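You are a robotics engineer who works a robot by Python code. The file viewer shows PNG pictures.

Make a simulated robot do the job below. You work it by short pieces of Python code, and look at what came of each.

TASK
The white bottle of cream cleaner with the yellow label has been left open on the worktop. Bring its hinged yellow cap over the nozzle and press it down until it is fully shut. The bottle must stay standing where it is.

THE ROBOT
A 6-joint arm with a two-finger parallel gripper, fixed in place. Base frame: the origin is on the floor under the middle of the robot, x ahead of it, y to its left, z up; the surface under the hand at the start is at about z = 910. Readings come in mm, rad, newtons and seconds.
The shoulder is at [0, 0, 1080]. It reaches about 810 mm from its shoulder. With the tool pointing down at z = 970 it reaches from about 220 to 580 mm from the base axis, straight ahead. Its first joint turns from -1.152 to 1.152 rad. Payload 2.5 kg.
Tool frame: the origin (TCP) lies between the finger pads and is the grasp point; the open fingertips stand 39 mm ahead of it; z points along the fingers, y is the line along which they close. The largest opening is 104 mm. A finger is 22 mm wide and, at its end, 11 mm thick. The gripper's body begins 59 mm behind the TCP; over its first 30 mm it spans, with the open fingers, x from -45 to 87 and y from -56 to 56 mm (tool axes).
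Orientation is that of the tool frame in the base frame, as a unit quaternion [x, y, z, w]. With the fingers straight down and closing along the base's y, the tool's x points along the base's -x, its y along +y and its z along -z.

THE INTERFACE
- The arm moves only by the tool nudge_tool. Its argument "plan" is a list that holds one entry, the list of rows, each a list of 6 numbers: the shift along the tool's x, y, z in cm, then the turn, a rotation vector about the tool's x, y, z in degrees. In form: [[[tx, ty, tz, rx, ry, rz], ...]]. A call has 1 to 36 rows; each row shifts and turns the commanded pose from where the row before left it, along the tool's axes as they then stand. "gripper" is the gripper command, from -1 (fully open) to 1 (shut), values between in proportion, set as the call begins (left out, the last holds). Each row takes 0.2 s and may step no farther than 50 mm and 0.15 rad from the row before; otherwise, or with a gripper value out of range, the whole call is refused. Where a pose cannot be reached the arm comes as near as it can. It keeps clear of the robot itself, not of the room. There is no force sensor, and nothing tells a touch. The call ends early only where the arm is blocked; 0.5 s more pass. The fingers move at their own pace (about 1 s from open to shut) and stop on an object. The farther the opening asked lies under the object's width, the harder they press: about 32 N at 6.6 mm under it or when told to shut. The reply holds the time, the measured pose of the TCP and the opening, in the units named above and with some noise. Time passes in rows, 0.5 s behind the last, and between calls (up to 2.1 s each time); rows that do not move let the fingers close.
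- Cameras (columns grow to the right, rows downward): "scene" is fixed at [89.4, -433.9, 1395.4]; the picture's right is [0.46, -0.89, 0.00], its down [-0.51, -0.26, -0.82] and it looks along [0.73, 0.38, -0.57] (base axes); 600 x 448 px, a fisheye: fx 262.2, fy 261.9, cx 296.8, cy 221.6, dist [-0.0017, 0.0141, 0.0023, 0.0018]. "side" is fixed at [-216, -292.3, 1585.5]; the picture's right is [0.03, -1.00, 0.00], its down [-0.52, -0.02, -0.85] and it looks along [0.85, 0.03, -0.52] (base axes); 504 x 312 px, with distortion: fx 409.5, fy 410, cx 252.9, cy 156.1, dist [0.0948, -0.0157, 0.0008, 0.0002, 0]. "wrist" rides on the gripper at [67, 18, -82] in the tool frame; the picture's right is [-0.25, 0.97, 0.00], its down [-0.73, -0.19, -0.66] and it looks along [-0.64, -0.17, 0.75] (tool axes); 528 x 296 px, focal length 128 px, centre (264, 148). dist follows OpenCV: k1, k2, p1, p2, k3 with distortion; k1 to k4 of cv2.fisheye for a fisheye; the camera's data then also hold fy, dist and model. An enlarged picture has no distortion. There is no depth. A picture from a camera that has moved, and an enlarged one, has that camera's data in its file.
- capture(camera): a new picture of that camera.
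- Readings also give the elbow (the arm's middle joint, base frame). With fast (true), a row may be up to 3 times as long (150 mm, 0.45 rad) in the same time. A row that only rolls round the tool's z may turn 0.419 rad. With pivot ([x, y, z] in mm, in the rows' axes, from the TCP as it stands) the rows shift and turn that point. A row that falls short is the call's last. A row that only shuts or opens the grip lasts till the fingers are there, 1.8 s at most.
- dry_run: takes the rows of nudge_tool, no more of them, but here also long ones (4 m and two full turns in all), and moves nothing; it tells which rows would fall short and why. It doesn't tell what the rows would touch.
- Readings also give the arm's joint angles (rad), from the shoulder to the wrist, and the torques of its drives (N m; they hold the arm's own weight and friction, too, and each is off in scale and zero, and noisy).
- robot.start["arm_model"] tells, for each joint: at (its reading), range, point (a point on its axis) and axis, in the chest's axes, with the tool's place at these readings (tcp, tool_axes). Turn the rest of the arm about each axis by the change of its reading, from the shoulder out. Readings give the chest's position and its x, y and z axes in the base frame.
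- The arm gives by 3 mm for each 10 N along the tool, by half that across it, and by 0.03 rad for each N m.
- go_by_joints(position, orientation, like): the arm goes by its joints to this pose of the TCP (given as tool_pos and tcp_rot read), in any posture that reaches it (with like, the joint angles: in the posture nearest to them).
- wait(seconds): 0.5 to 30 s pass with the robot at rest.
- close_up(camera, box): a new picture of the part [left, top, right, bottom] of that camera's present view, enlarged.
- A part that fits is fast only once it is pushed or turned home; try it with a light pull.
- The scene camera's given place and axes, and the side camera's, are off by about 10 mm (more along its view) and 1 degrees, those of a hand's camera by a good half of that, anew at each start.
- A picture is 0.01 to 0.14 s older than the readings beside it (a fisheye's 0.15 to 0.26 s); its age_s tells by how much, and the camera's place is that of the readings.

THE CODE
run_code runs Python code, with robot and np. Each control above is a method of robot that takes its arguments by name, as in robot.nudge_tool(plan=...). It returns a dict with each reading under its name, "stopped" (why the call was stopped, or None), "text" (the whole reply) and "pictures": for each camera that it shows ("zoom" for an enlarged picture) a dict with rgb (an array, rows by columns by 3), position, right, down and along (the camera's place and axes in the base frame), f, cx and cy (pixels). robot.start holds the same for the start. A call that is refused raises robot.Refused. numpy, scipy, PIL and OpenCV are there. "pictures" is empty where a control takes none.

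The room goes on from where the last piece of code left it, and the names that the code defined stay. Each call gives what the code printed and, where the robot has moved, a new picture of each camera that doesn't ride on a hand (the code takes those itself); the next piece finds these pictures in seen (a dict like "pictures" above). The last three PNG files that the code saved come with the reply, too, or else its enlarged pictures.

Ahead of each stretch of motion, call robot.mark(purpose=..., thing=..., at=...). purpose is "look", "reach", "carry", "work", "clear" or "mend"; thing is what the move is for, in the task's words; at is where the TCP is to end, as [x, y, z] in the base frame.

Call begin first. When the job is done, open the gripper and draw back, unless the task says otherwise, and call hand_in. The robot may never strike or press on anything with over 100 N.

Request:
begin()

```text
The code runs in /workdir/runs/start0.
t: 0.0
tool_pos: [312.3, -139.8, 1267.8]
tcp_rot: [0.001, 1.0, 0.002, 0.002]
gripper_width: 103.9
joint angles: [0.421, 0.168, 0.0, 1.216, -0.766, 2.187, -1.187]
joint torques: [-0.94, -7.08, -0.13, -3.09, -0.1, -0.09, 0.07]
elbow: [74.6, -32.7, 1398.6]
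chest position: [0.5, 0.1, 1079.5]
chest axes: [[1.0, 0.0004, 0.0], [-0.0004, 1.0, 0.0], [0.0, 0.0, 1.0]]
at 0 s; pictures: scene, side
```

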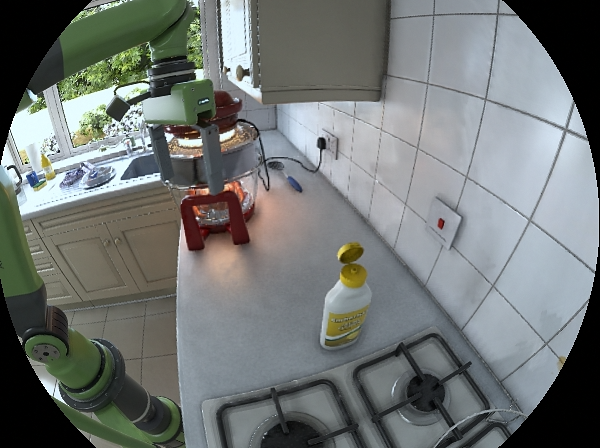

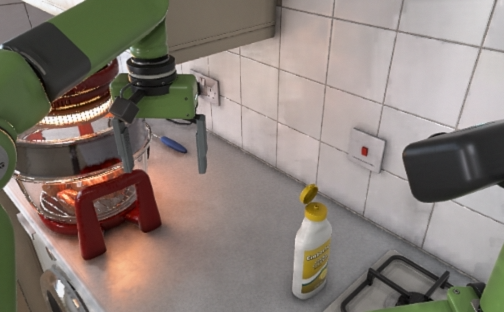

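```python
print(robot.start.keys())
print(robot.start.get('arm_model'))
for k,v in robot.start['pictures'].items():
    print(k,{a:b for a,b in v.items() if a!='rgb'})
from PIL import Image
r1=robot.close_up(camera='scene',box=[310,230,390,310])
r2=robot.close_up(camera='side',box=[285,175,345,235])
r3=robot.capture(camera='wrist')
for i,r in enumerate([r1,r2,r3]):
    for k,v in r['pictures'].items():
        print(k,{a:b for a,b in v.items() if a!='rgb'},v['rgb'].shape)
        Image.fromarray(v['rgb']).save(f'a{i}.png')
```

```text
dict_keys(['stopped', 'text', 't', 'tool_pos', 'tcp_rot', 'gripper_width', 'joint angles', 'joint torques', 'elbow', 'chest position', 'chest axes', 'pictures', 'arm_model'])
{'at': [0.42097, 0.16808, 0.0, 1.21737, -0.76655, 2.18637, -1.18752], 'range': [[-1.11701, 1.11701], [-1.46608, 2.05949], [0.0, 0.0], [0.03491, 2.56563], [-2.86234, 2.86234], [-2.86234, 2.86234], [-3.00197, 3.00197]], 'point': [[0.0, 0.0, -115.0], [0.0, 0.0, 0.0], [15.1, -6.8, 97.6], [75.0, -33.6, 320.8], [147.9, -66.2, 363.6], [312.6, -140.0, 397.4], [312.8, -139.9, 333.4]], 'axis': [[0.0, 0.0, -1.0], [0.4086, 0.9127, 0.0], [0.0, 0.0, 0.0], [0.4086, 0.9127, 0.0], [0.8971, -0.4016, 0.1842], [0.8046, 0.3233, -0.4982], [0.0021, 0.0011, -1.0]], 'slides': [False, False, False, False, False, False, False], 'tcp': [313.1, -139.7, 188.9], 'tool_axes': [[-1.0, 0.0013, -0.0021], [0.0013, 1.0, 0.0011], [0.0021, 0.0011, -1.0]]}
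scene {'position': array([  89.4, -433.9, 1395.4]), 'right': array([ 0.4586, -0.8887,  0.    ]), 'down': array([-0.5088, -0.2626, -0.8198]), 'along': array([ 0.7286,  0.3759, -0.5726]), 'f': 262.2, 'cx': 296.8, 'cy': 221.6, 'fy': 261.9, 'dist': array([-0.0017,  0.0141,  0.0023,  0.0018]), 'model': 'fisheye', 'age_s': 0.16}
wrist {'position': array([ 246.4, -122. , 1350. ]), 'right': array([2.55e-01, 9.67e-01, 6.00e-04]), 'down': array([ 0.7281, -0.1924,  0.6579]), 'along': array([ 0.6363, -0.1672, -0.7531]), 'f': 127.9, 'cx': 264.0, 'cy': 148.0, 'age_s': 0.088}
side {'position': array([-216. , -292.3, 1585.5]), 'right': array([ 0.032 , -0.9995,  0.    ]), 'down': array([-0.5231, -0.0167, -0.8521]), 'along': array([ 0.8517,  0.0272, -0.5234]), 'f': 409.5, 'cx': 252.9, 'cy': 156.1, 'fy': 410.0, 'dist': array([ 0.0948, -0.0157,  0.0008,  0.0002,  0.    ]), 'model': 'radial', 'age_s': 0.08}
zoom {'position': array([  89.4, -433.9, 1395.4]), 'right': array([ 0.4586, -0.8887,  0.    ]), 'down': array([-0.5088, -0.2626, -0.8198]), 'along': array([ 0.7286,  0.3759, -0.5726]), 'f': 1782.3, 'cx': -89.7, 'cy': -55.7, 'age_s': 0.16} (600, 600, 3)
zoom {'position': array([-216. , -292.3, 1585.5]), 'right': array([ 0.032 , -0.9995,  0.    ]), 'down': array([-0.5231, -0.0167, -0.8521]), 'along': array([ 0.8517,  0.0272, -0.5234]), 'f': 2143.9, 'cx': -71.7, 'cy': -98.3, 'age_s': 0.08} (313, 504, 3)
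wrist {'position': array([ 246.4, -122. , 1350. ]), 'right': array([2.55e-01, 9.67e-01, 6.00e-04]), 'down': array([ 0.7281, -0.1924,  0.6579]), 'along': array([ 0.6363, -0.1672, -0.7531]), 'f': 127.9, 'cx': 264.0, 'cy': 148.0, 'age_s': 0.088} (296, 528, 3)
at 0 s; pictures: a0.png, a1.png, a2.png
```

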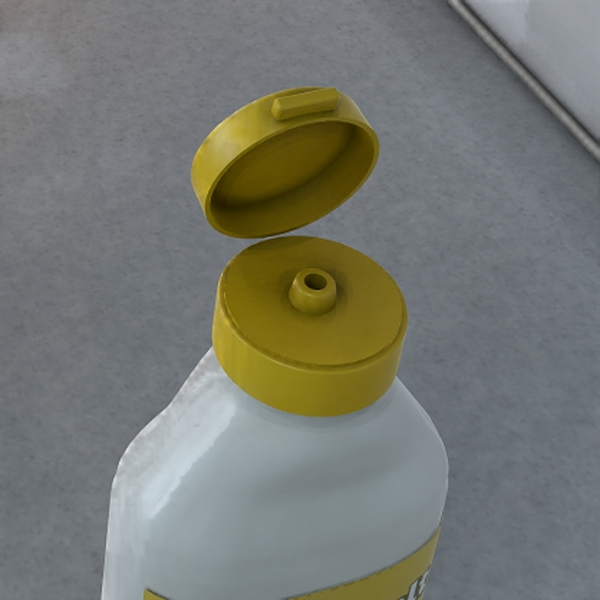

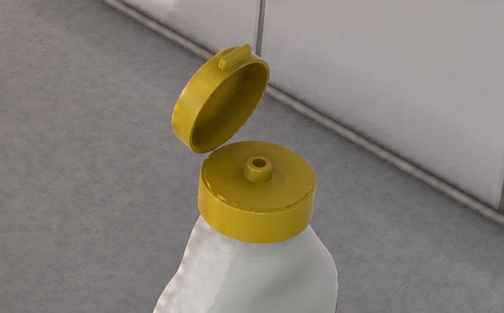

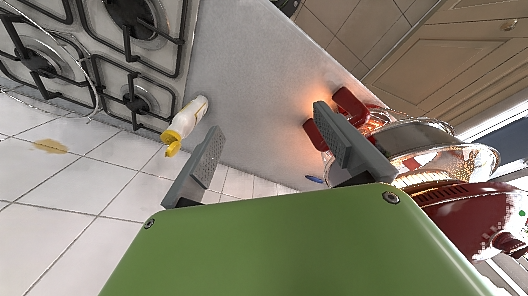

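```python
P={}
def grab(name,cam,box=None):
    r=robot.close_up(camera=cam,box=box) if box is not None else robot.capture(camera=cam)
    v=list(r['pictures'].values())[0]
    P[name]=v
    Image.fromarray(v['rgb']).save(name+'.png')
    print(name,{a:b for a,b in v.items() if a!='rgb'},v['rgb'].shape)
    return v
P['s1']=r1['pictures']['zoom'];P['d1']=r2['pictures']['zoom']
grab('w1','wrist',[148,118,208,166])
grab('s2','scene',[290,230,410,360])
grab('d2','side',[260,175,360,305])
```

```text
w1 {'position': array([ 246.4, -122. , 1350. ]), 'right': array([2.55e-01, 9.67e-01, 6.00e-04]), 'down': array([ 0.7281, -0.1924,  0.6579]), 'along': array([ 0.6363, -0.1672, -0.7531]), 'f': 788.7, 'cx': 794.3, 'cy': 185.0, 'age_s': 0.088} (296, 528, 3)
s2 {'position': array([  89.4, -433.9, 1395.4]), 'right': array([ 0.4586, -0.8887,  0.    ]), 'down': array([-0.5088, -0.2626, -0.8198]), 'along': array([ 0.7286,  0.3759, -0.5726]), 'f': 1008.3, 'cx': 56.1, 'cy': -32.3, 'age_s': 0.16} (600, 600, 3)
d2 {'position': array([-216. , -292.3, 1585.5]), 'right': array([ 0.032 , -0.9995,  0.    ]), 'down': array([-0.5231, -0.0167, -0.8521]), 'along': array([ 0.8517,  0.0272, -0.5234]), 'f': 999.1, 'cx': 113.5, 'cy': -45.8, 'age_s': 0.08} (313, 504, 3)
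at 0 s; pictures: w1.png, s2.png, d2.png
```

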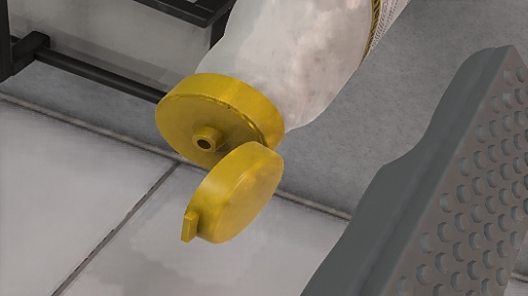

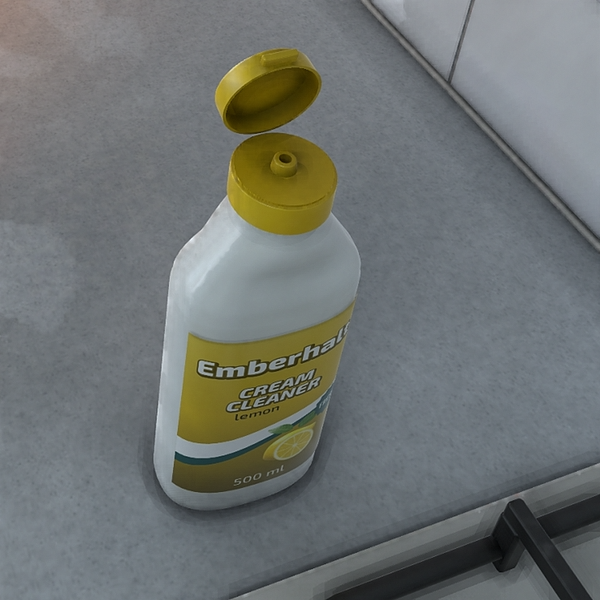

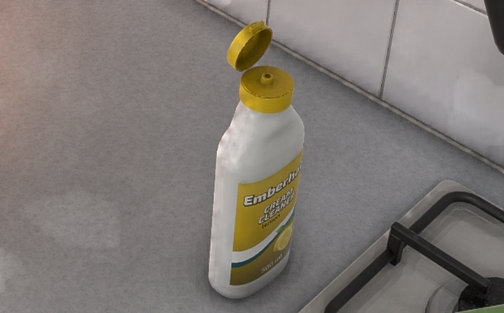

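```python
def ray(v,p):
    d=v['along']+v['right']*(p[0]-v['cx'])/v['f']+v['down']*(p[1]-v['cy'])/v['f']
    return np.array(v['position'],float),d/np.linalg.norm(d)
def proj(v,X):
    d=np.asarray(X,float)-v['position']
    z=d@v['along']
    return np.stack([v['cx']+v['f']*(d@v['right'])/z, v['cy']+v['f']*(d@v['down'])/z],-1)
def tri(obs):
    A=np.zeros((3,3));b=np.zeros(3);R=[]
    for n,p in obs:
        o,d=ray(P[n],p);M=np.eye(3)-np.outer(d,d);A+=M;b+=M@o;R.append((o,M))
    X=np.linalg.solve(A,b)
    return X.round(1),[np.round(M@(X-o),1) for o,M in R]
print(tri([('s1',(315,281)),('d1',(259,162)),('w1',(204,144))]))
print(tri([('s1',(315,281)),('w1',(204,144))]))
print(tri([('d1',(259,162)),('w1',(204,144))]))
print(tri([('s1',(315,281)),('d1',(259,162))]))
print(tri([('s1',(305,100)),('d1',(235,57)),('w1',(189,226))]))
def hitz(n,p,z):
    o,d=ray(P[n],p);return (o+d*(z-o[2])/d[2]).round(1)
for p in [(160,485),(180,506),(215,511),(270,497),(305,475)]: print(hitz('s2',p,910))
for p in [(210,282),(220,296),(240,298),(275,278),(290,262)]: print(hitz('d2',p,910))
```

```text
(array([ 370. , -386.4, 1118. ]), [array([-0.1,  0.1, -0.1]), array([-2. ,  1.6, -2.8]), array([ 2.1, -1.6,  2.9])])
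(array([ 369.6, -385.8, 1116. ]), [array([-1.4,  0.5, -1.3]), array([ 1.4, -0.5,  1.3])])
(array([ 369.9, -386.3, 1118. ]), [array([-2. ,  1.6, -2.9]), array([ 2. , -1.6,  2.9])])
(array([ 363.7, -387.2, 1125.9]), [array([0.7, 0.5, 0.8]), array([-0.7, -0.5, -0.8])])
(array([ 380.1, -376.1, 1155.6]), [array([-0.7, -0.1, -0.8]), array([-1.6,  1.6, -2.5]), array([ 2.2, -1.5,  3.4])])
[ 341.  -360.8  910. ]
[ 336.  -373.1  910. ]
[ 341.5 -388.7  910. ]
[ 359.8 -409.9  910. ]
[ 378.1 -421.9  910. ]
[ 358.7 -355.2  910. ]
[ 344.5 -362.8  910. ]
[ 343.  -379.2  910. ]
[ 364.7 -410.4  910. ]
[ 382.4 -425.1  910. ]
at 0 s; pictures: none, as the robot has not moved
```

```python
grab('sf','scene',[140,100,240,200])
grab('df','side',[100,85,220,185])
grab('d3','side',[290,180,335,228])
```

```text
sf {'position': array([  89.4, -433.9, 1395.4]), 'right': array([ 0.4586, -0.8887,  0.    ]), 'down': array([-0.5088, -0.2626, -0.8198]), 'along': array([ 0.7286,  0.3759, -0.5726]), 'f': 1152.4, 'cx': 854.2, 'cy': 680.0, 'age_s': 0.16} (600, 600, 3)
df {'position': array([-216. , -292.3, 1585.5]), 'right': array([ 0.032 , -0.9995,  0.    ]), 'down': array([-0.5231, -0.0167, -0.8521]), 'along': array([ 0.8517,  0.0272, -0.5234]), 'f': 1284.6, 'cx': 540.2, 'cy': 221.9, 'age_s': 0.08} (313, 504, 3)
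d3 {'position': array([-216. , -292.3, 1585.5]), 'right': array([ 0.032 , -0.9995,  0.    ]), 'down': array([-0.5231, -0.0167, -0.8521]), 'along': array([ 0.8517,  0.0272, -0.5234]), 'f': 2679.9, 'cx': -136.5, 'cy': -155.4, 'age_s': 0.08} (313, 504, 3)
at 0 s; pictures: sf.png, df.png, d3.png
```

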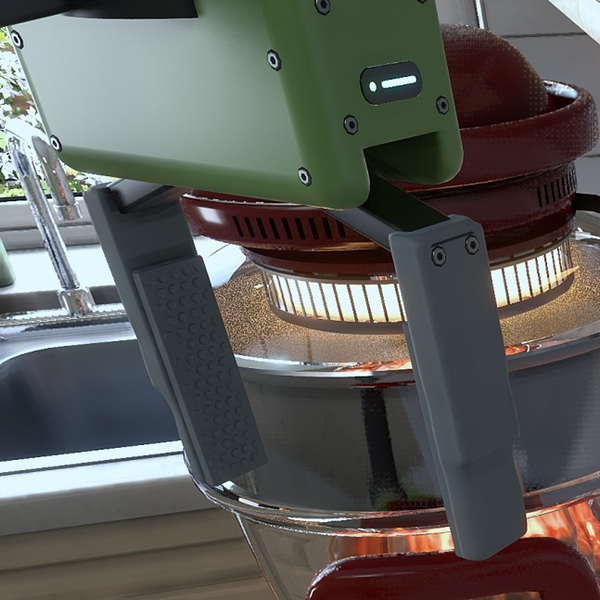

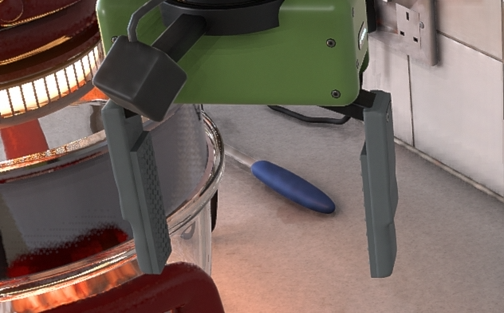

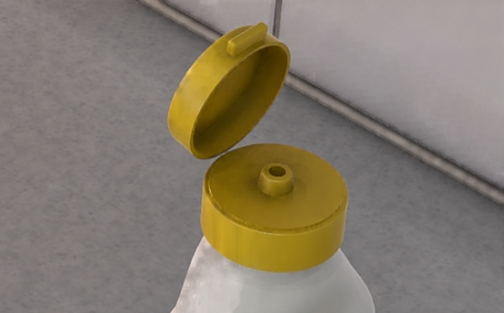

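```python
import cv2
from scipy.optimize import least_squares
from scipy.spatial.transform import Rotation as Rot
def ymask(v,roi=None):
    im=cv2.GaussianBlur(v['rgb'],(0,0),0.8).astype(float)
    s=(np.minimum(im[...,0],im[...,1])-im[...,2])/(im[...,0]+im[...,1]+1)*2
    m=(s>0.38).astype(np.uint8)
    if roi is not None:
        mm=np.zeros_like(m);mm[roi[1]:roi[3],roi[0]:roi[2]]=1;m*=mm
    m=cv2.morphologyEx(m,cv2.MORPH_OPEN,np.ones((3,3),np.uint8))
    cs,_=cv2.findContours(m,cv2.RETR_EXTERNAL,cv2.CHAIN_APPROX_NONE)
    cs=[c[:,0,:].astype(float) for c in cs if cv2.contourArea(c)>600]
    return np.vstack(cs)
names=['cx','cy','cz','R','Hc','phi','th','Rh','dz','Hl','tabL','tabW','tab0','tab1']
def parts(p):
    cx,cy,cz,R,Hc,phi,th,Rh,dz,Hl,tabL,tabW,t0,t1=p[:14]
    C=np.array([cx,cy,cz]);b=np.array([np.cos(phi),np.sin(phi),0]);f=-b;z=np.array([0,0,1.]);s=np.cross(z,f)
    a=np.linspace(0,2*np.pi,72,endpoint=False)
    circ=np.c_[np.cos(a),np.sin(a)]
    top=C+R*(circ[:,:1]*f+circ[:,1:]*s)
    collar=np.vstack([top,top-Hc*z])
    H=C+Rh*b+dz*z
    u=f*np.cos(th)+z*np.sin(th);n=-f*np.sin(th)+z*np.cos(th)
    L=lambda x,y,h: H+np.multiply.outer(Rh+x,u)+np.multiply.outer(y,s)+np.multiply.outer(h-dz,n)
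    o=np.ones(72)
    lid=np.vstack([L(R*circ[:,0],R*circ[:,1],0*o),L(R*circ[:,0],R*circ[:,1],Hl*o)])
    tab=np.array([L(np.array(x),np.array(y),np.array(h)) for x in (R-2,R+tabL) for y in(-tabW,tabW) for h in (t0,t1)])
    return collar,lid,tab,H
def sd(poly,pts):
    a=poly;b=np.roll(poly,-1,0);e=b-a
    w=pts[:,None]-a[None];t=np.clip((w*e).sum(-1)/((e*e).sum(-1)+1e-12),0,1)
    d=np.linalg.norm(w-t[...,None]*e,axis=-1).min(1)
    cr=e[None,:,0]*w[...,1]-e[None,:,1]*w[...,0]
    ins=(cr>=0).all(1)|(cr<=0).all(1)
    return np.where(ins,-d,d)
from scipy.spatial import ConvexHull
def hull(q): return q[ConvexHull(q).vertices]
def fit(views,p0,noz=None,prior=None):
    def res(x):
        out=[];pp=parts(x)
        for i,(n,pts,sig) in enumerate(views):
            v=P[n];sh=x[14+2*i:16+2*i];sc=v['f']/np.linalg.norm(x[:3]-v['position'])
            d=np.min([sd(hull(proj(v,q)+sh*sc),pts) for q in pp[:3]],0)
            out.append(d/sc/0.4*np.sqrt(60/len(pts)));out.append(sh/sig)
            if noz and n in noz: out.append((proj(v,x[:3]+[0,0,x[-1]])+sh*sc-noz[n])/sc/0.3)
        out.append((x[:14]-p0)/prior)
        out.append([(x[-1]-7)/3])
        return np.concatenate(out)
    x0=np.r_[p0,np.zeros(2*len(views)),7]
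    r=least_squares(res,x0,loss='soft_l1',x_scale=np.r_[1,1,1,1,1,.05,.05,np.ones(len(x0)-7)])
    return r
def overlay(n,x,sh=(0,0),fn=None,k=2):
    v=P[n];im=cv2.resize(v['rgb'],None,fx=k,fy=k,interpolation=cv2.INTER_CUBIC);sc=v['f']/np.linalg.norm(x[:3]-v['position'])
    pp=parts(x)
    for q in (pp[0][:72],pp[0][72:],pp[1][:72],pp[1][72:]):
        cv2.polylines(im,[(((proj(v,q)+np.array(sh)*sc+.5)*k-.5)*16).astype(np.int32)],True,(255,0,0),1,cv2.LINE_AA,4)
    cv2.polylines(im,[(((hull(proj(v,pp[2]))+np.array(sh)*sc+.5)*k-.5)*16).astype(np.int32)],True,(0,0,255),1,cv2.LINE_AA,4)
    Image.fromarray(im).save(fn or 'o_'+n+'.png')
views=[('s1',ymask(P['s1'],(150,50,450,450))[::4],7),('d3',ymask(P['d3'])[::4],12),('w1',ymask(P['w1'],(140,60,300,260))[::3],4)]
p0=np.array([370,-386,1111,19,15,0.9,1.5,20,1,11,3,6,3,6.])
prior=np.array([30,30,30,5,5,1,1,3,3,5,2,2,2,2.])
r=fit(views,p0,{'s1':(315,281),'d3':(277,171),'w1':(204,144)},prior)
X=r.x
print(dict(zip(names,X.round(2))),X[14:].round(1),np.degrees(X[5:7]),r.cost)
for i,vv in enumerate(views): overlay(vv[0],X,X[14+2*i:16+2*i])
```

```text
{'cx': np.float64(369.07), 'cy': np.float64(-397.93), 'cz': np.float64(1103.5), 'R': np.float64(19.52), 'Hc': np.float64(13.58), 'phi': np.float64(0.75), 'th': np.float64(1.43), 'Rh': np.float64(20.21), 'dz': np.float64(2.02), 'Hl': np.float64(8.74), 'tabL': np.float64(3.58), 'tabW': np.float64(6.82), 'tab0': np.float64(1.94), 'tab1': np.float64(3.98)} [-10.3 -11.1  -9.7 -10.9   8.4  -0.4   6.1] [43.10623364 81.73391303] 50.524269080690104
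at 0 s; pictures: o_s1.png, o_d3.png, o_w1.png
```

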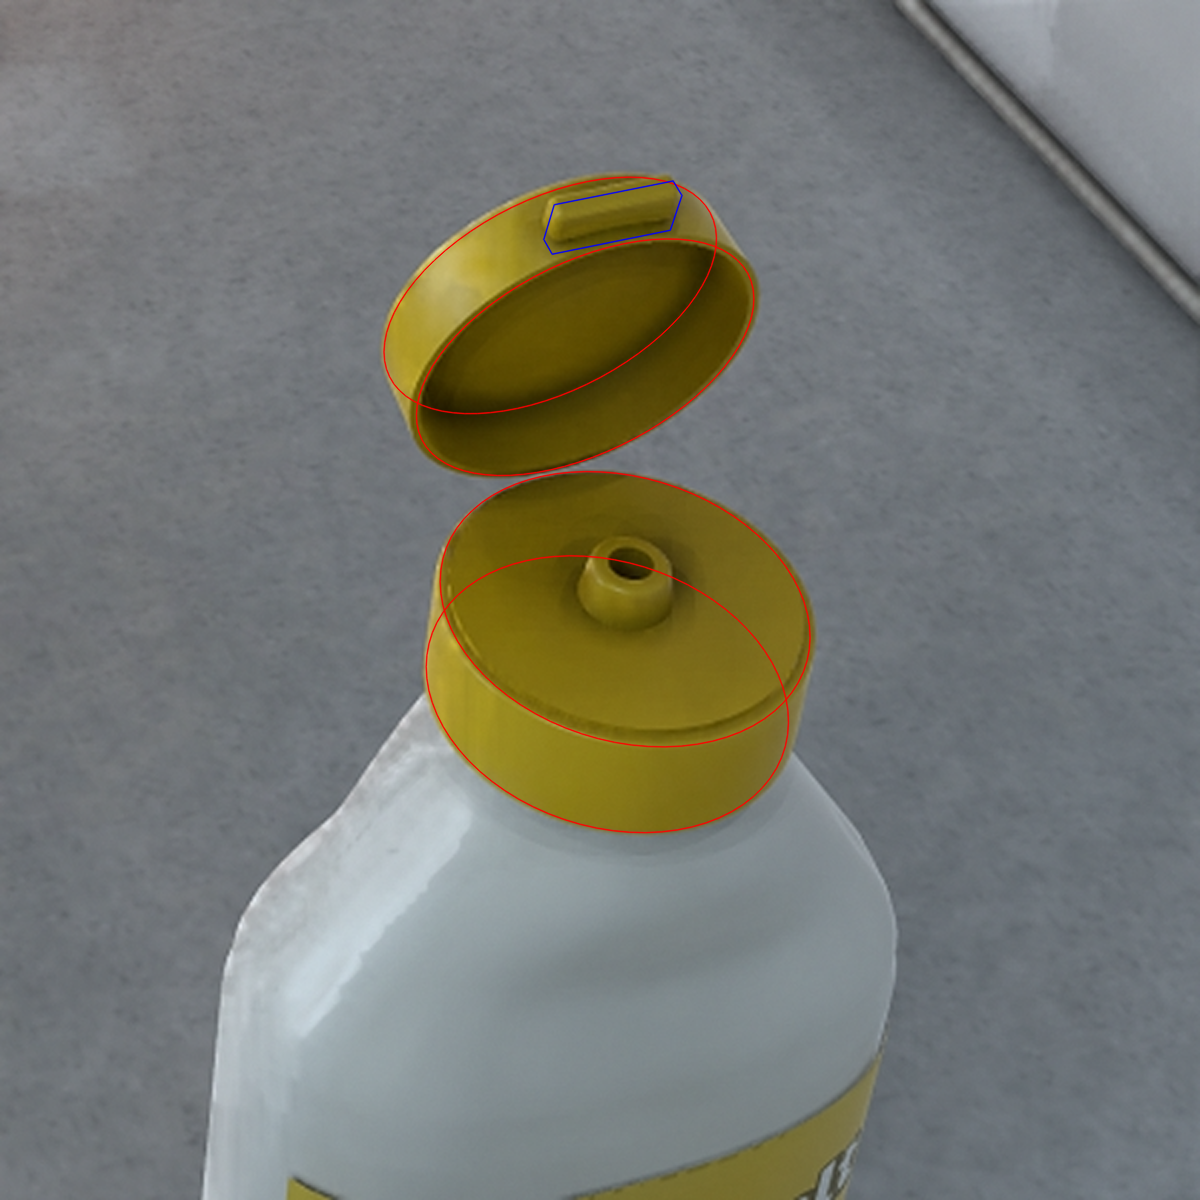

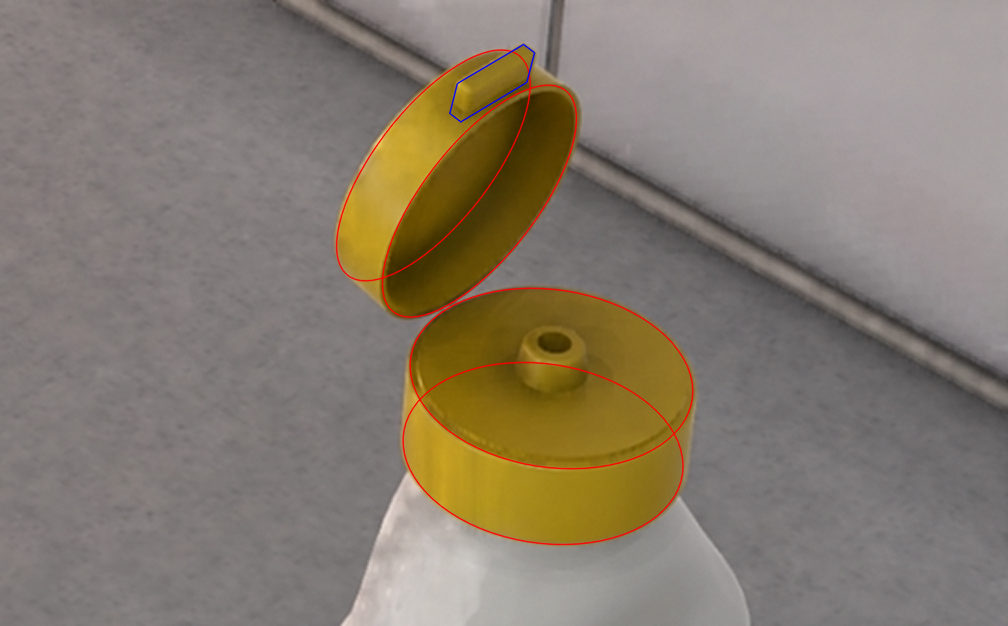

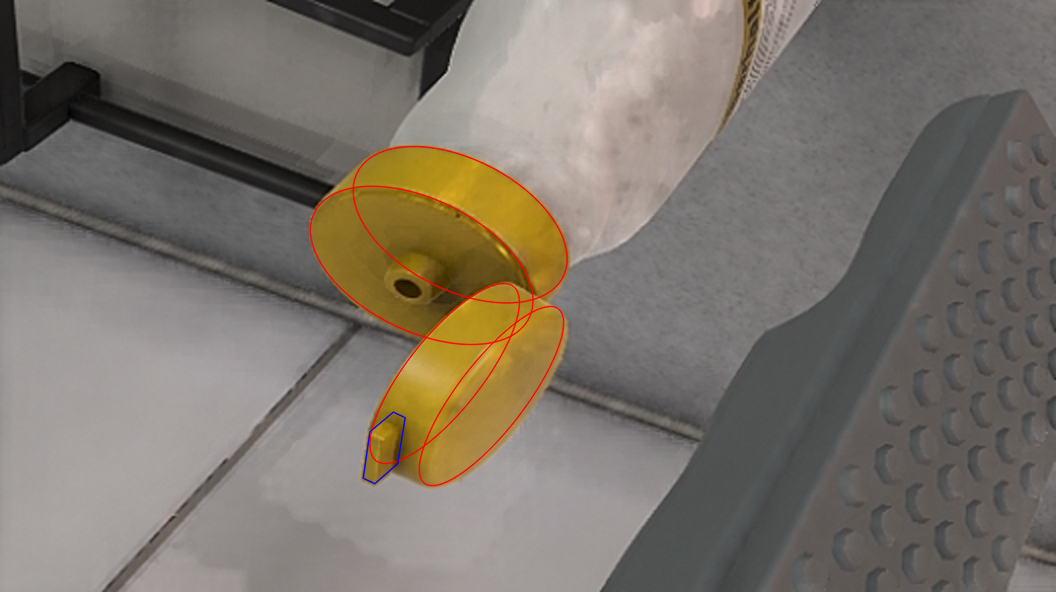

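```python
for p in [(365,0),(600,248)]: print(hitz('s2',p,910))
for p in [(195,0),(504,175)]: print(hitz('d2',p,910))
S=robot.start
Rt=Rot.from_quat(S['tcp_rot']);pt=np.array(S['tool_pos'])
print(Rt.as_matrix().round(3))
for n in ('sf','df'):
    for y in (-63,-52,52,63):
        print(n,y,[proj(P[n],pt+Rt.apply([x,y,39])).round(0) for x in (-11,11)])
# cupboard corner
def undist(v,p):
    K=np.array([[v['f'],0,v['cx']],[0,v['fy'],v['cy']],[0,0,1]]);q=np.array([[p]],float)
    u=(cv2.fisheye.undistortPoints(q,K,np.array(v['dist'])) if v['model']=='fisheye' else cv2.undistortPoints(q,K,np.array(v['dist'])))[0,0]
    return u*v['f']+[v['cx'],v['cy']]
P['S']=S['pictures']['scene'];P['D']=S['pictures']['side']
print(tri([('S',undist(P['S'],(383,101))),('D',undist(P['D'],(275,37)))]))
print(tri([('S',undist(P['S'],(441,224))),('D',undist(P['D'],(365,151)))]))
print([hitz('S',undist(P['S'],(262,103)),z) for z in (1340,1360,1380)])
```

```text
[ 780.6 -356.7  910. ]
[ 595.4 -540.9  910. ]
[ 781.2 -358.5  910. ]
[ 494.5 -640.8  910. ]
[[-1.     0.002  0.004]
 [ 0.002  1.     0.004]
 [-0.004  0.004 -1.   ]]
sf -63 [array([533., 540.]), array([484., 571.])]
sf -52 [array([506., 532.]), array([455., 563.])]
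sf 52 [array([271., 466.]), array([216., 491.])]
sf 63 [array([249., 459.]), array([194., 484.])]
df -63 [array([397., 263.]), array([391., 287.])]
df -52 [array([375., 262.]), array([369., 287.])]
df 52 [array([171., 258.]), array([159., 282.])]
df 63 [array([150., 257.]), array([137., 282.])]
(array([ 826. , -315.8, 1299. ]), [array([-0.4,  1.2, -1.5]), array([ 0.4, -1.2,  1.5])])
(array([ 587.5, -518.8, 1108.7]), [array([ 0.6, -0.1,  1.1]), array([-0.6,  0.1, -1.1])])
[array([ 384.4, -229.5, 1340. ]), array([ 277.9, -303.3, 1360. ]), array([ 171.4, -377.1, 1380. ])]
at 0 s; pictures: none, as the robot has not moved
```

```python
def Rdown(phi):
    y=np.array([np.cos(phi),np.sin(phi),0]);z=np.array([0,0,-1.]);x=np.cross(y,z)
    return Rot.from_matrix(np.c_[x,y,z])
def rows_from(p,R,way):
    rows=[]
    for q,Q in way:
        rows.append([*(R.inv().apply(q-p)/10),*np.degrees((R.inv()*Q).as_rotvec())]);p,R=q,Q
    return [[round(float(a),4) for a in r] for r in rows]
def line(p,R,q,Q,n):
    t=np.arange(1,n+1)/n;s=t*t*(3-2*t);rv=(R.inv()*Q).as_rotvec()
    return [(p+(q-p)*a,R*Rot.from_rotvec(rv*a)) for a in s]
cmd=(np.array([312.5,-139.8,1268.0]),Rt)
phi=np.radians(43.5);b=np.array([np.cos(phi),np.sin(phi),0])
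C0=np.array([370,-389,1109.])
goal=C0+60*b+[0,0,42+39]
way=line(*cmd,goal,Rdown(phi),11)
rows=rows_from(*cmd,way)
print(goal,np.round(rows,2))
print(robot.dry_run(plan=[rows])['text'])
```

```text
[ 413.52246226 -347.69872546 1190.        ] [[-0.24 -0.48  0.18  0.01  0.    1.08]
 [-0.67 -1.32  0.5   0.02  0.01  2.96]
 [-1.1  -1.91  0.74  0.03  0.01  4.43]
 [-1.54 -2.25  0.92  0.04  0.01  5.47]
 [-1.95 -2.33  1.02  0.04  0.02  6.1 ]
 [-2.26 -2.18  1.06  0.04  0.02  6.31]
 [-2.41 -1.86  1.02  0.04  0.02  6.1 ]
 [-2.32 -1.43  0.92  0.04  0.01  5.47]
 [-1.98 -0.97  0.74  0.03  0.01  4.43]
 [-1.37 -0.54  0.5   0.02  0.01  2.96]
 [-0.51 -0.17  0.18  0.01  0.    1.08]]
would fall short: row 9, 10 (row 9: joint 5 at its end (1 is at the shoulder); short by 23.0 mm and 0.07 rad; no clear posture reaches the last pose from here; it does with the tool turned by [-0.017, -0.524, 0.0] rad about the base axes)
at 0 s; pictures: scene, side
```

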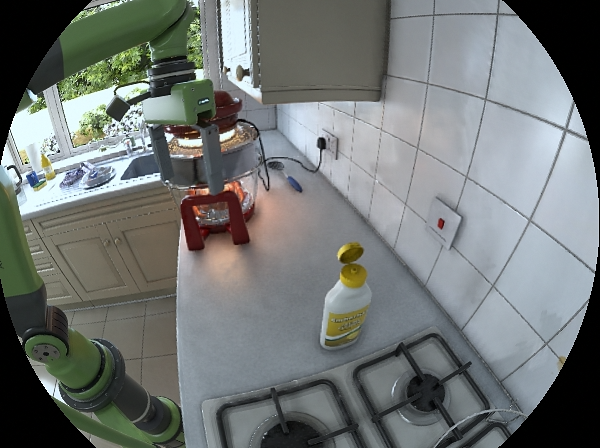

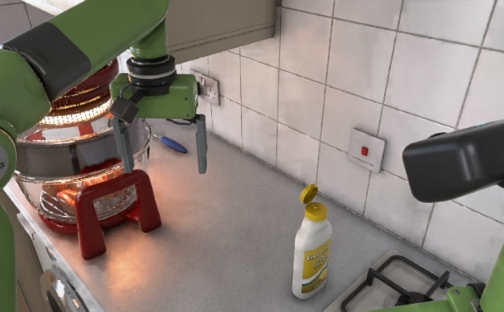

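```python
AM=S['arm_model'];ch=np.array([0,0,1080.])
def fk(q):
    R=Rot.identity();t=np.zeros(3)
    for i in range(7):
        a=np.array(AM['axis'][i]);
        if np.linalg.norm(a)<.5: continue
        p=np.array(AM['point'][i]);Ri=Rot.from_rotvec(a/np.linalg.norm(a)*(q[i]-AM['at'][i]))
        t=t+R.apply(p-Ri.apply(p));R=R*Ri
    return R.apply(AM['tcp'])+t+ch,R*Rot.from_matrix(np.array(AM['tool_axes']).T)
idx=[0,1,3,4,5,6];lo=np.array(AM['range'])[idx,0];hi=np.array(AM['range'])[idx,1]
def ik(p,R,q0):
    def f(x):
        q=np.zeros(7);q[idx]=x;pp,RR=fk(q);return np.r_[pp-p,300*(R.inv()*RR).as_rotvec()]
    r=least_squares(f,np.clip(np.array(q0)[idx],lo+1e-3,hi-1e-3),bounds=(lo,hi));q=np.zeros(7);q[idx]=r.x
    return q,np.linalg.norm(r.fun)
def Rlean(phi,al):
    return Rdown(phi)*Rot.from_euler('y',-al,degrees=True)
print(Rlean(phi,15).as_matrix().round(2))
for al in (0,5,10,15,20,25,30,40):
    for g in (C0+60*b+[0,0,42],C0+[0,0,5],C0+[0,0,70]):
        R=Rlean(phi,al);q,e=ik(g-R.apply([0,0,39]),R,AM['at']);print(al,g.round(),q.round(2),round(e,1))
```

```text
[[-0.66  0.73  0.18]
 [ 0.7   0.69 -0.19]
 [-0.26 -0.   -0.97]]
0 [ 414. -348. 1151.] [ 0.7   0.95  0.    0.18 -1.06  2.6  -0.95] 21.0
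0 [ 370. -389. 1114.] [ 0.81  1.    0.    0.18 -1.02  2.54 -1.02] 3.1
0 [ 370. -389. 1179.] [ 0.81  0.91  0.    0.18 -1.12  2.66 -1.11] 31.3
5 [ 414. -348. 1151.] [ 0.69  0.94  0.    0.18 -0.99  2.49 -0.87] 4.9
5 [ 370. -389. 1114.] [ 0.81  0.78  0.    0.65 -0.66  1.99 -0.66] 0.0
5 [ 370. -389. 1179.] [ 0.81  0.89  0.    0.18 -1.02  2.55 -1.02] 15.2
10 [ 414. -348. 1151.] [ 0.69  0.73  0.    0.61 -0.68  1.99 -0.54] 0.0
10 [ 370. -389. 1114.] [ 0.81  0.66  0.    0.88 -0.52  1.71 -0.52] 0.0
10 [ 370. -389. 1179.] [ 0.81  0.82  0.    0.32 -0.85  2.31 -0.84] 0.0
15 [ 414. -348. 1151.] [ 0.68  0.61  0.    0.86 -0.55  1.7  -0.39] 0.0
15 [ 370. -389. 1114.] [ 0.81  0.57  0.    1.06 -0.43  1.48 -0.43] 0.0
15 [ 370. -389. 1179.] [ 0.81  0.63  0.    0.72 -0.59  1.86 -0.59] 0.0
20 [ 414. -348. 1151.] [ 0.68  0.52  0.    1.05 -0.47  1.46 -0.28] 0.0
20 [ 370. -389. 1114.] [ 0.81  0.5   0.    1.22 -0.35  1.27 -0.35] 0.0
20 [ 370. -389. 1179.] [ 0.81  0.52  0.    0.94 -0.47  1.6  -0.47] 0.0
25 [ 414. -348. 1151.] [ 0.67  0.44  0.    1.2  -0.42  1.26 -0.19] 0.0
25 [ 370. -389. 1114.] [ 0.81  0.43  0.    1.35 -0.29  1.08 -0.29] 0.0
25 [ 370. -389. 1179.] [ 0.81  0.43  0.    1.11 -0.39  1.37 -0.39] 0.0
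30 [ 414. -348. 1151.] [ 0.67  0.38  0.    1.34 -0.38  1.06 -0.1 ] 0.0
30 [ 370. -389. 1114.] [ 0.81  0.37  0.    1.48 -0.24  0.89 -0.23] 0.0
30 [ 370. -389. 1179.] [ 0.81  0.36  0.    1.26 -0.32  1.17 -0.32] 0.0
40 [ 414. -348. 1151.] [ 0.65  0.27  0.    1.58 -0.36  0.7   0.09] 0.0
40 [ 370. -389. 1114.] [ 0.81  0.29  0.    1.7  -0.14  0.52 -0.13] 0.0
40 [ 370. -389. 1179.] [ 0.81  0.25  0.    1.51 -0.21  0.79 -0.2 ] 0.0
at 0 s; pictures: none, as the robot has not moved
```

```python
Rw=Rlean(phi,15)
E=np.array([9,0,39.])
goal=C0+60*b+[0,0,38]-Rw.apply(E)
way=line(*cmd,goal,Rw,11)
rows=rows_from(*cmd,way)
d=robot.dry_run(plan=[rows])['text'];print(goal,d)
if 'would fall short: row' not in d:
    robot.mark(purpose='reach',thing='hinged yellow cap of the cream cleaner bottle',at=goal.round(1).tolist())
    r=robot.nudge_tool(plan=[rows],gripper=1)
    cmd=(goal,Rw);print(r['text'])
    last=r
    grab('w2f','wrist')
```

```text
[ 412.55834574 -346.68275863 1187.00047863] every row is in reach
t: 2.6
tool_pos: [411.3, -347.3, 1187.9]
tcp_rot: [0.391, 0.911, -0.051, 0.119]
gripper_width: 0.2
joint angles: [0.688, 0.651, 0.0, 0.782, -0.569, 1.744, -0.412]
joint torques: [-0.79, -11.91, -0.11, -3.53, -0.19, -0.33, 0.05]
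elbow: [172.0, -139.9, 1327.0]
joints allow a turn about the tool's z of: [3.316, -2.618]
chest position: [0.5, 0.1, 1079.5]
chest axes: [[1.0, 0.0, 0.0], [0.0, 1.0, 0.0], [0.0, 0.0, 1.0]]
w2f {'position': array([ 366.2, -273.5, 1249.4]), 'right': array([0.8704, 0.4882, 0.065 ]), 'down': array([ 0.2294, -0.5188,  0.8235]), 'along': array([ 0.4357, -0.7018, -0.5635]), 'f': 127.9, 'cx': 264.0, 'cy': 148.0, 'age_s': 0.081} (296, 528, 3)
at 3 s; pictures: scene, side, w2f.png
```

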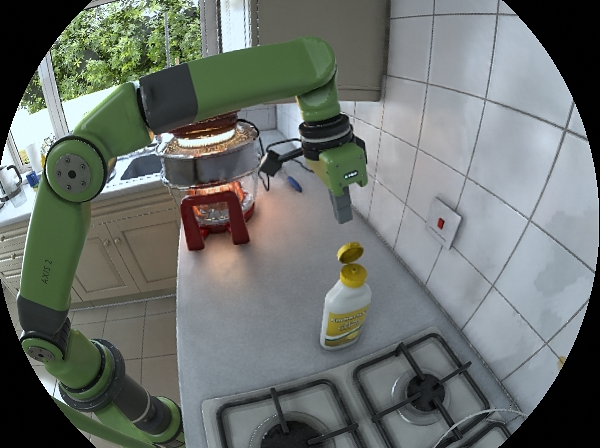

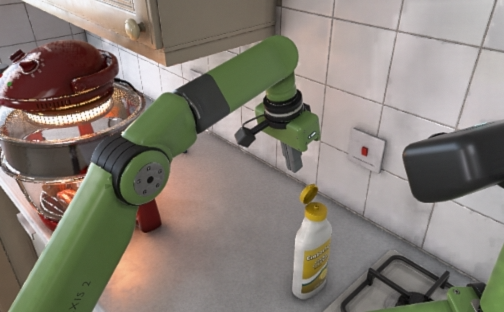

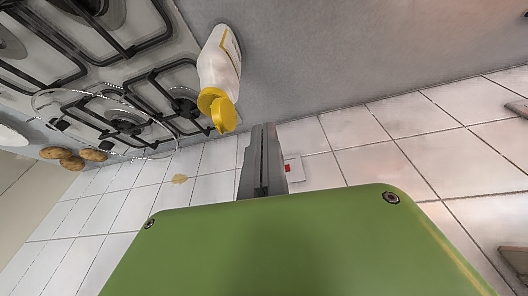

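```python
grab('w2','wrist',[188,82,288,140])
grab('s4','scene',[305,195,400,295])
grab('d4','side',[275,150,335,228])
T2=(np.array(last['tool_pos']),Rot.from_quat(last['tcp_rot']))
for n in ('w2','s4','d4'):
    print(n,[(x,y,proj(P[n],T2[0]+T2[1].apply([x,y,39])).round(0)) for x in (-11,11) for y in (-11,11)])
```

```text
w2 {'position': array([ 366.2, -273.5, 1249.4]), 'right': array([0.8704, 0.4882, 0.065 ]), 'down': array([ 0.2294, -0.5188,  0.8235]), 'along': array([ 0.4357, -0.7018, -0.5635]), 'f': 652.7, 'cx': 396.7, 'cy': 336.8, 'age_s': 0.081} (296, 528, 3)
s4 {'position': array([  89.3, -434. , 1395.4]), 'right': array([ 0.4582, -0.8888,  0.    ]), 'down': array([-0.5089, -0.2624, -0.8198]), 'along': array([ 0.7287,  0.3757, -0.5726]), 'f': 1456.4, 'cx': -33.9, 'cy': 156.7, 'age_s': 0.186} (600, 600, 3)
d4 {'position': array([-216. , -292.3, 1585.5]), 'right': array([ 0.032 , -0.9995,  0.    ]), 'down': array([-0.5231, -0.0167, -0.8521]), 'along': array([ 0.8517,  0.0272, -0.5234]), 'f': 1648.4, 'cx': 43.0, 'cy': 24.4, 'age_s': 0.073} (313, 504, 3)
w2 [(-11, -11, array([358., 257.])), (-11, 11, array([456., 236.])), (11, -11, array([326., 168.])), (11, 11, array([433., 142.]))]
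s4 [(-11, -11, array([304., 210.])), (-11, 11, array([269., 166.])), (11, -11, array([231., 240.])), (11, 11, array([199., 194.]))]
d4 [(-11, -11, array([254., 107.])), (-11, 11, array([219.,  88.])), (11, -11, array([222., 135.])), (11, 11, array([187., 114.]))]
at 3 s; pictures: w2.png, s4.png, d4.png
```

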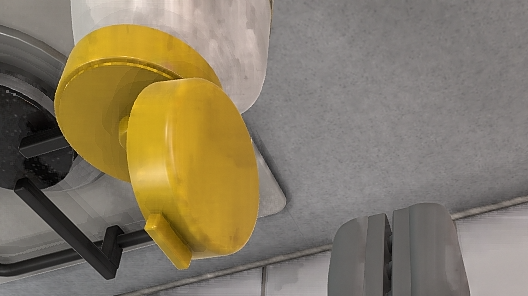

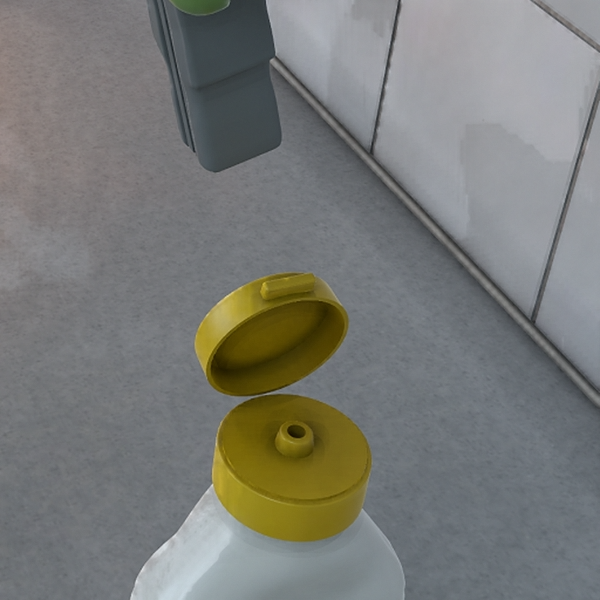

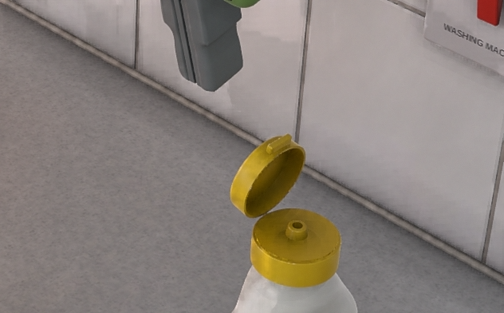

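```python
grab('s5','scene',[305,135,385,230])
grab('d5','side',[260,110,335,178])
grab('w3','wrist',[228,110,303,165])
```

```text
s5 {'position': array([  89.3, -434. , 1395.4]), 'right': array([ 0.4582, -0.8888,  0.    ]), 'down': array([-0.5089, -0.2624, -0.8198]), 'along': array([ 0.7287,  0.3757, -0.5726]), 'f': 1535.5, 'cx': -3.5, 'cy': 548.7, 'age_s': 0.186} (600, 600, 3)
d5 {'position': array([-216. , -292.3, 1585.5]), 'right': array([ 0.032 , -0.9995,  0.    ]), 'down': array([-0.5231, -0.0167, -0.8521]), 'along': array([ 0.8517,  0.0272, -0.5234]), 'f': 1886.6, 'cx': 47.1, 'cy': 211.9, 'age_s': 0.073} (313, 504, 3)
w3 {'position': array([ 366.2, -273.5, 1249.4]), 'right': array([0.8704, 0.4882, 0.065 ]), 'down': array([ 0.2294, -0.5188,  0.8235]), 'along': array([ 0.4357, -0.7018, -0.5635]), 'f': 688.3, 'cx': 255.9, 'cy': 204.5, 'age_s': 0.081} (296, 528, 3)
at 3 s; pictures: s5.png, d5.png, w3.png
```

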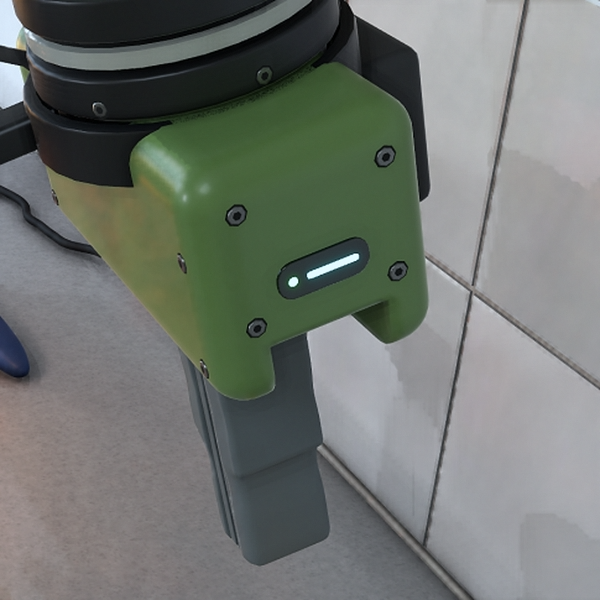

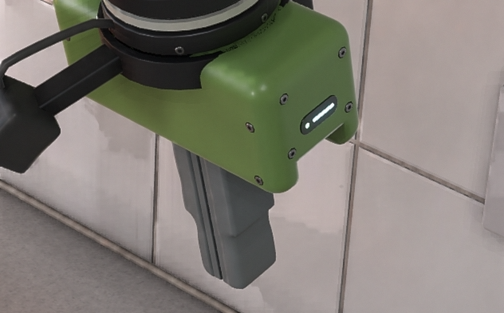

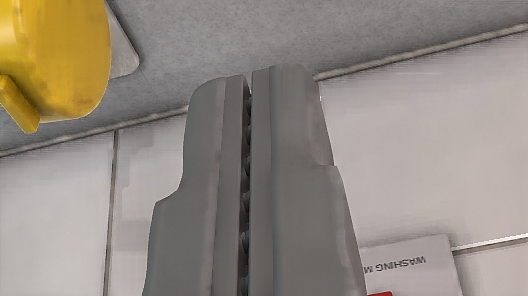

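```python
T0=(pt,Rt)
P['w0']=r3['pictures']['wrist']
pose={n:T0 for n in('sf','df','w0','w1','s1','d3')};pose.update({n:T2 for n in('s4','s5','d4','d5','w2','w3','w2f')})
def camfix(n,c):
    v=dict(P[n]);k={'s':0,'d':1,'w':2}[n[0]];e=c[6*k:6*k+6]
    M=np.c_[v['right'],v['down'],v['along']]
    v['position']=v['position']+M@e[:3];M=M@Rot.from_rotvec(e[3:]).as_matrix()
    v['right'],v['down'],v['along']=M.T
    return v
# tool points: params A(3) Cc(3) F(3) G(3) zc
def toolpts(t):
    A,Cc,F,G=t[0:3],t[3:6],t[6:9],t[9:12];zc=t[12];mx=np.array([-1,1,1]);my=np.array([1,-1,1])
    return dict(A=A,B=A*mx,C=Cc,D=Cc*mx,F=F,F2=F*my,G=G,G2=G*my,tip=np.array([t[13],0,zc]),
      o1=np.array([t[13],52,39]),o2=np.array([-t[13],52,39]),o3=np.array([t[13],-52,39]),o4=np.array([-t[13],-52,39]),
      c1=np.array([t[14],-t[15],zc]),c2=np.array([-t[14],-t[15],zc]),e1=np.array([t[14],-52-t[15],39]),e2=np.array([-t[14],-52-t[15],39]))
obs=[('A','sf',(350,124),1),('A','s5',(257,328),1),('A','d5',(292,153),1),('B','sf',(443,104),1),('B','s5',(398,271),1),('B','d5',(349,107),1),
('C','sf',(322,5),1.5),('C','s5',(236,215),1),('C','d5',(284,99),1),('D','s5',(385,156),1),('D','d5',(342,52),1),
('F','sf',(274,60),1),('F','df',(331,43),1),('F','s5',(182,263),1),('F','d5',(250,127),1),
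('G','sf',(305,176),1),('G','df',(336,93),1),('G','s5',(204,369),1),('G','d5',(258,181),1),('G','w2f',(149,223.5),1),
('G2','sf',(56,143),1),('G2','w2f',(391,197.5),1),('F2','sf',(17,40),1),('F2','s5',(54,197),1.5),
('tip','w3',(248,72),2),('tip','s5',(233,540),2),('tip','d5',(217,281),2),
('c1','s5',(255,567),3),('c2','s5',(329,535),3),('c1','d5',(241,290),3),('c2','d5',(275,262),3),
('o1','sf',(211,486),3),('o2','sf',(267,463),3),('e1','sf',(467,561),3),('e2','sf',(527,535),3),('o1','df',(162,274),3),('o3','df',(371,277),3),
('o3','w1',(512,45),4),('o1','w0',(313,102),1.5)]
sil=[('s1',ymask(P['s1'],(150,50,450,450))[::6]),('d3',ymask(P['d3'])[::6]),('w1',ymask(P['w1'],(140,60,300,260))[::4]),('w2',ymask(P['w2'])[::5])]
noz={'s1':(315,281),'d3':(277,171),'w1':(204,144)}
t0=np.array([15,-60,-75,15,-60,-105,25,-52,-95,25,-52,-65,15,10,10,10.])
def res(x,detail=False):
    p=x[:14];c=x[14:32];t=x[32:48];nz=x[48];pe=x[49:55].reshape(2,3);out=[];tp=toolpts(t);V={}
    def V_(n):
        if n not in V:
            V[n]=camfix(n,c)
            if n[0]=='w': V[n]['position']=V[n]['position']+pe[int(pose[n] is T2)]
        return V[n]
    for k,n,uv,s in obs:
        e=proj(V_(n),pose[n][0]+pe[int(pose[n] is T2)]+pose[n][1].apply(tp[k]))-uv
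        if detail: print(k,n,e.round(1))
        out.append(e/s/1.3)
    pp=parts(p)
    for n,pts in sil:
        v=V_(n);d=np.min([sd(hull(proj(v,q)),pts) for q in pp[:3]],0);out.append(d/1.5*np.sqrt(30/len(pts)))
        if detail: print(n,d.mean().round(2),d.std().round(2))
        if n in noz: out.append((proj(v,p[:3]+[0,0,nz])-noz[n])/1.5)
    out.append((p-p0)/prior);out.append(c/np.r_[6,6,10,[.012]*3,6,6,10,[.012]*3,3,3,5,[.007]*3]);out.append(pe.ravel()/0.7)
    out.append((t[13:]-10)/1.)
    return np.concatenate(out)
x0=np.r_[X[:14],np.zeros(18),t0,6,np.zeros(6)];x0[:3]=C0
rr=least_squares(res,x0,loss='soft_l1',x_scale='jac');Y=rr.x
sg=np.sqrt(np.diag(np.linalg.inv(rr.jac.T@rr.jac)))
print({k:(float(a),float(s)) for k,a,s in zip(names,Y.round(2),sg.round(2))},np.degrees(Y[5:7]))
print(Y[14:32].reshape(3,6).round(3));print(Y[32:48].round(1),sg[44].round(2),Y[48:].round(1),rr.cost)
_=res(Y,True)
```

```text
{'cx': (365.74, 0.77), 'cy': (-389.94, 1.08), 'cz': (1113.31, 1.21), 'R': (19.43, 0.13), 'Hc': (13.8, 0.29), 'phi': (0.76, 0.01), 'th': (1.39, 0.01), 'Rh': (20.23, 0.2), 'dz': (1.76, 0.19), 'Hl': (8.89, 0.2), 'tabL': (3.8, 0.41), 'tabW': (6.63, 0.41), 'tab0': (2.28, 0.42), 'tab1': (4.5, 0.45)} [43.45605072 79.80499025]
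[[ 2.601e+00  5.452e+00 -1.764e+00  7.000e-03 -1.000e-03  5.000e-03]
 [-3.085e+00  4.309e+00 -3.087e+00  0.000e+00  7.000e-03  3.000e-03]
 [-1.106e+00  1.072e+00 -7.733e+00 -6.000e-03 -1.000e-03  2.000e-03]]
[  15.1  -56.7  -78.8   15.   -56.2 -103.    23.9  -46.9  -92.2   23.7
  -46.9  -67.8   18.4   10.3   10.4   10.7] 1.0 [ 5.7 -0.2 -0.5  0.5  0.2  0.5 -0.4] 93.21598084186567
A sf [ 0.2 -0.7]
A s5 [-0.3 -0.8]
A d5 [0.1 0.7]
B sf [-0.6  0.7]
B s5 [0.9 0.4]
B d5 [-0.2  0.1]
C sf [-0.7 -1. ]
C s5 [ 0.2 -0.5]
C d5 [-0.4  0. ]
D s5 [0.6 0.9]
D d5 [-0.3  0.4]
F sf [-0.7  1. ]
F df [ 0.5 -0.9]
F s5 [ 0.8 -0.1]
F d5 [-0.7  0.7]
G sf [-1.2  0.6]
G df [0.1 0.1]
G s5 [ 1.2 -1. ]
G d5 [ 0.  -0.4]
G w2f [-1.9  0.3]
G2 sf [0.3 0.3]
G2 w2f [ 0.3 -1.4]
F2 sf [0.9 0. ]
F2 s5 [-19.3 -88.9]
tip w3 [-5.  -0.5]
tip s5 [4.8 2.2]
tip d5 [ 1.5 -2.6]
c1 s5 [-0.3 -1.9]
c2 s5 [-0.  -0.1]
c1 d5 [-2.9 -0.3]
c2 d5 [-1.8 -2.2]
o1 sf [ 2.8 -1. ]
o2 sf [-1.6 -1. ]
e1 sf [11.4  0.7]
e2 sf [-1.5 -2.6]
o1 df [-4.  -1.1]
o3 df [-3.2 -0.1]
o3 w1 [ 1.2 -9.8]
o1 w0 [-0.7 -1.3]
s1 0.23 0.99
d3 -0.12 0.7
w1 -0.51 0.93
w2 0.04 0.92
at 3 s; pictures: none, as the robot has not moved
```

```python
obs=[o for o in obs if not(o[0]=='F2' and o[1]=='s5') and o[0]!='e1']
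rr=least_squares(res,Y,loss='soft_l1',x_scale='jac');Y=rr.x
sg=np.sqrt(np.diag(np.linalg.inv(rr.jac.T@rr.jac)))
print({k:(float(a),float(s)) for k,a,s in zip(names,Y.round(2),sg.round(2))},np.degrees(Y[5:7]))
print(Y[14:32].reshape(3,6).round(3));print(Y[32:48].round(1),sg[44].round(2),Y[48:].round(1),rr.cost)
CE=Y[14:32];zc=Y[44]
def ov(n,p,T,k=2,fn=None):
    v=camfix(n,CE);im=cv2.resize(v['rgb'],None,fx=k,fy=k,interpolation=cv2.INTER_CUBIC)
    pl=lambda q,c:cv2.polylines(im,[(((q+.5)*k-.5)*16).astype(np.int32)],True,c,1,cv2.LINE_AA,4)
    pp=parts(p)
    for q in (pp[0][:72],pp[0][72:],pp[1][:72],pp[1][72:]): pl(proj(v,q),(255,0,0))
    pl(hull(proj(v,pp[2])),(0,0,255))
    pl(proj(v,T[0]+T[1].apply([[11,11,zc],[11,-11,zc],[-11,-11,zc],[-11,11,zc]])),(0,255,255))
    Image.fromarray(im).save(fn or 'o_'+n+'.png')
for n in('w2','s4','d4'): ov(n,Y,T2)
```

```text
{'cx': (365.53, 0.73), 'cy': (-389.88, 1.09), 'cz': (1113.35, 1.25), 'R': (19.44, 0.13), 'Hc': (13.76, 0.29), 'phi': (0.76, 0.01), 'th': (1.39, 0.01), 'Rh': (20.25, 0.19), 'dz': (1.77, 0.19), 'Hl': (8.88, 0.2), 'tabL': (3.84, 0.41), 'tabW': (6.64, 0.41), 'tab0': (2.29, 0.42), 'tab1': (4.49, 0.45)} [43.44893746 79.7808123 ]
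[[ 3.395e+00  4.523e+00 -1.725e+00  5.000e-03 -3.000e-03  5.000e-03]
 [-1.822e+00  3.779e+00 -3.574e+00 -1.000e-03  5.000e-03  4.000e-03]
 [-9.850e-01  1.146e+00 -7.953e+00 -6.000e-03 -1.000e-03  4.000e-03]]
[  15.   -56.9  -79.    15.   -56.5 -103.2   23.9  -47.2  -92.5   23.7
  -47.1  -68.    18.3   10.3   10.2   11.1] 1.04 [ 5.8 -0.  -0.5  0.4  0.1  0.6 -0.3] 36.48809458053723
at 3 s; pictures: o_w2.png, o_s4.png, o_d4.png
```

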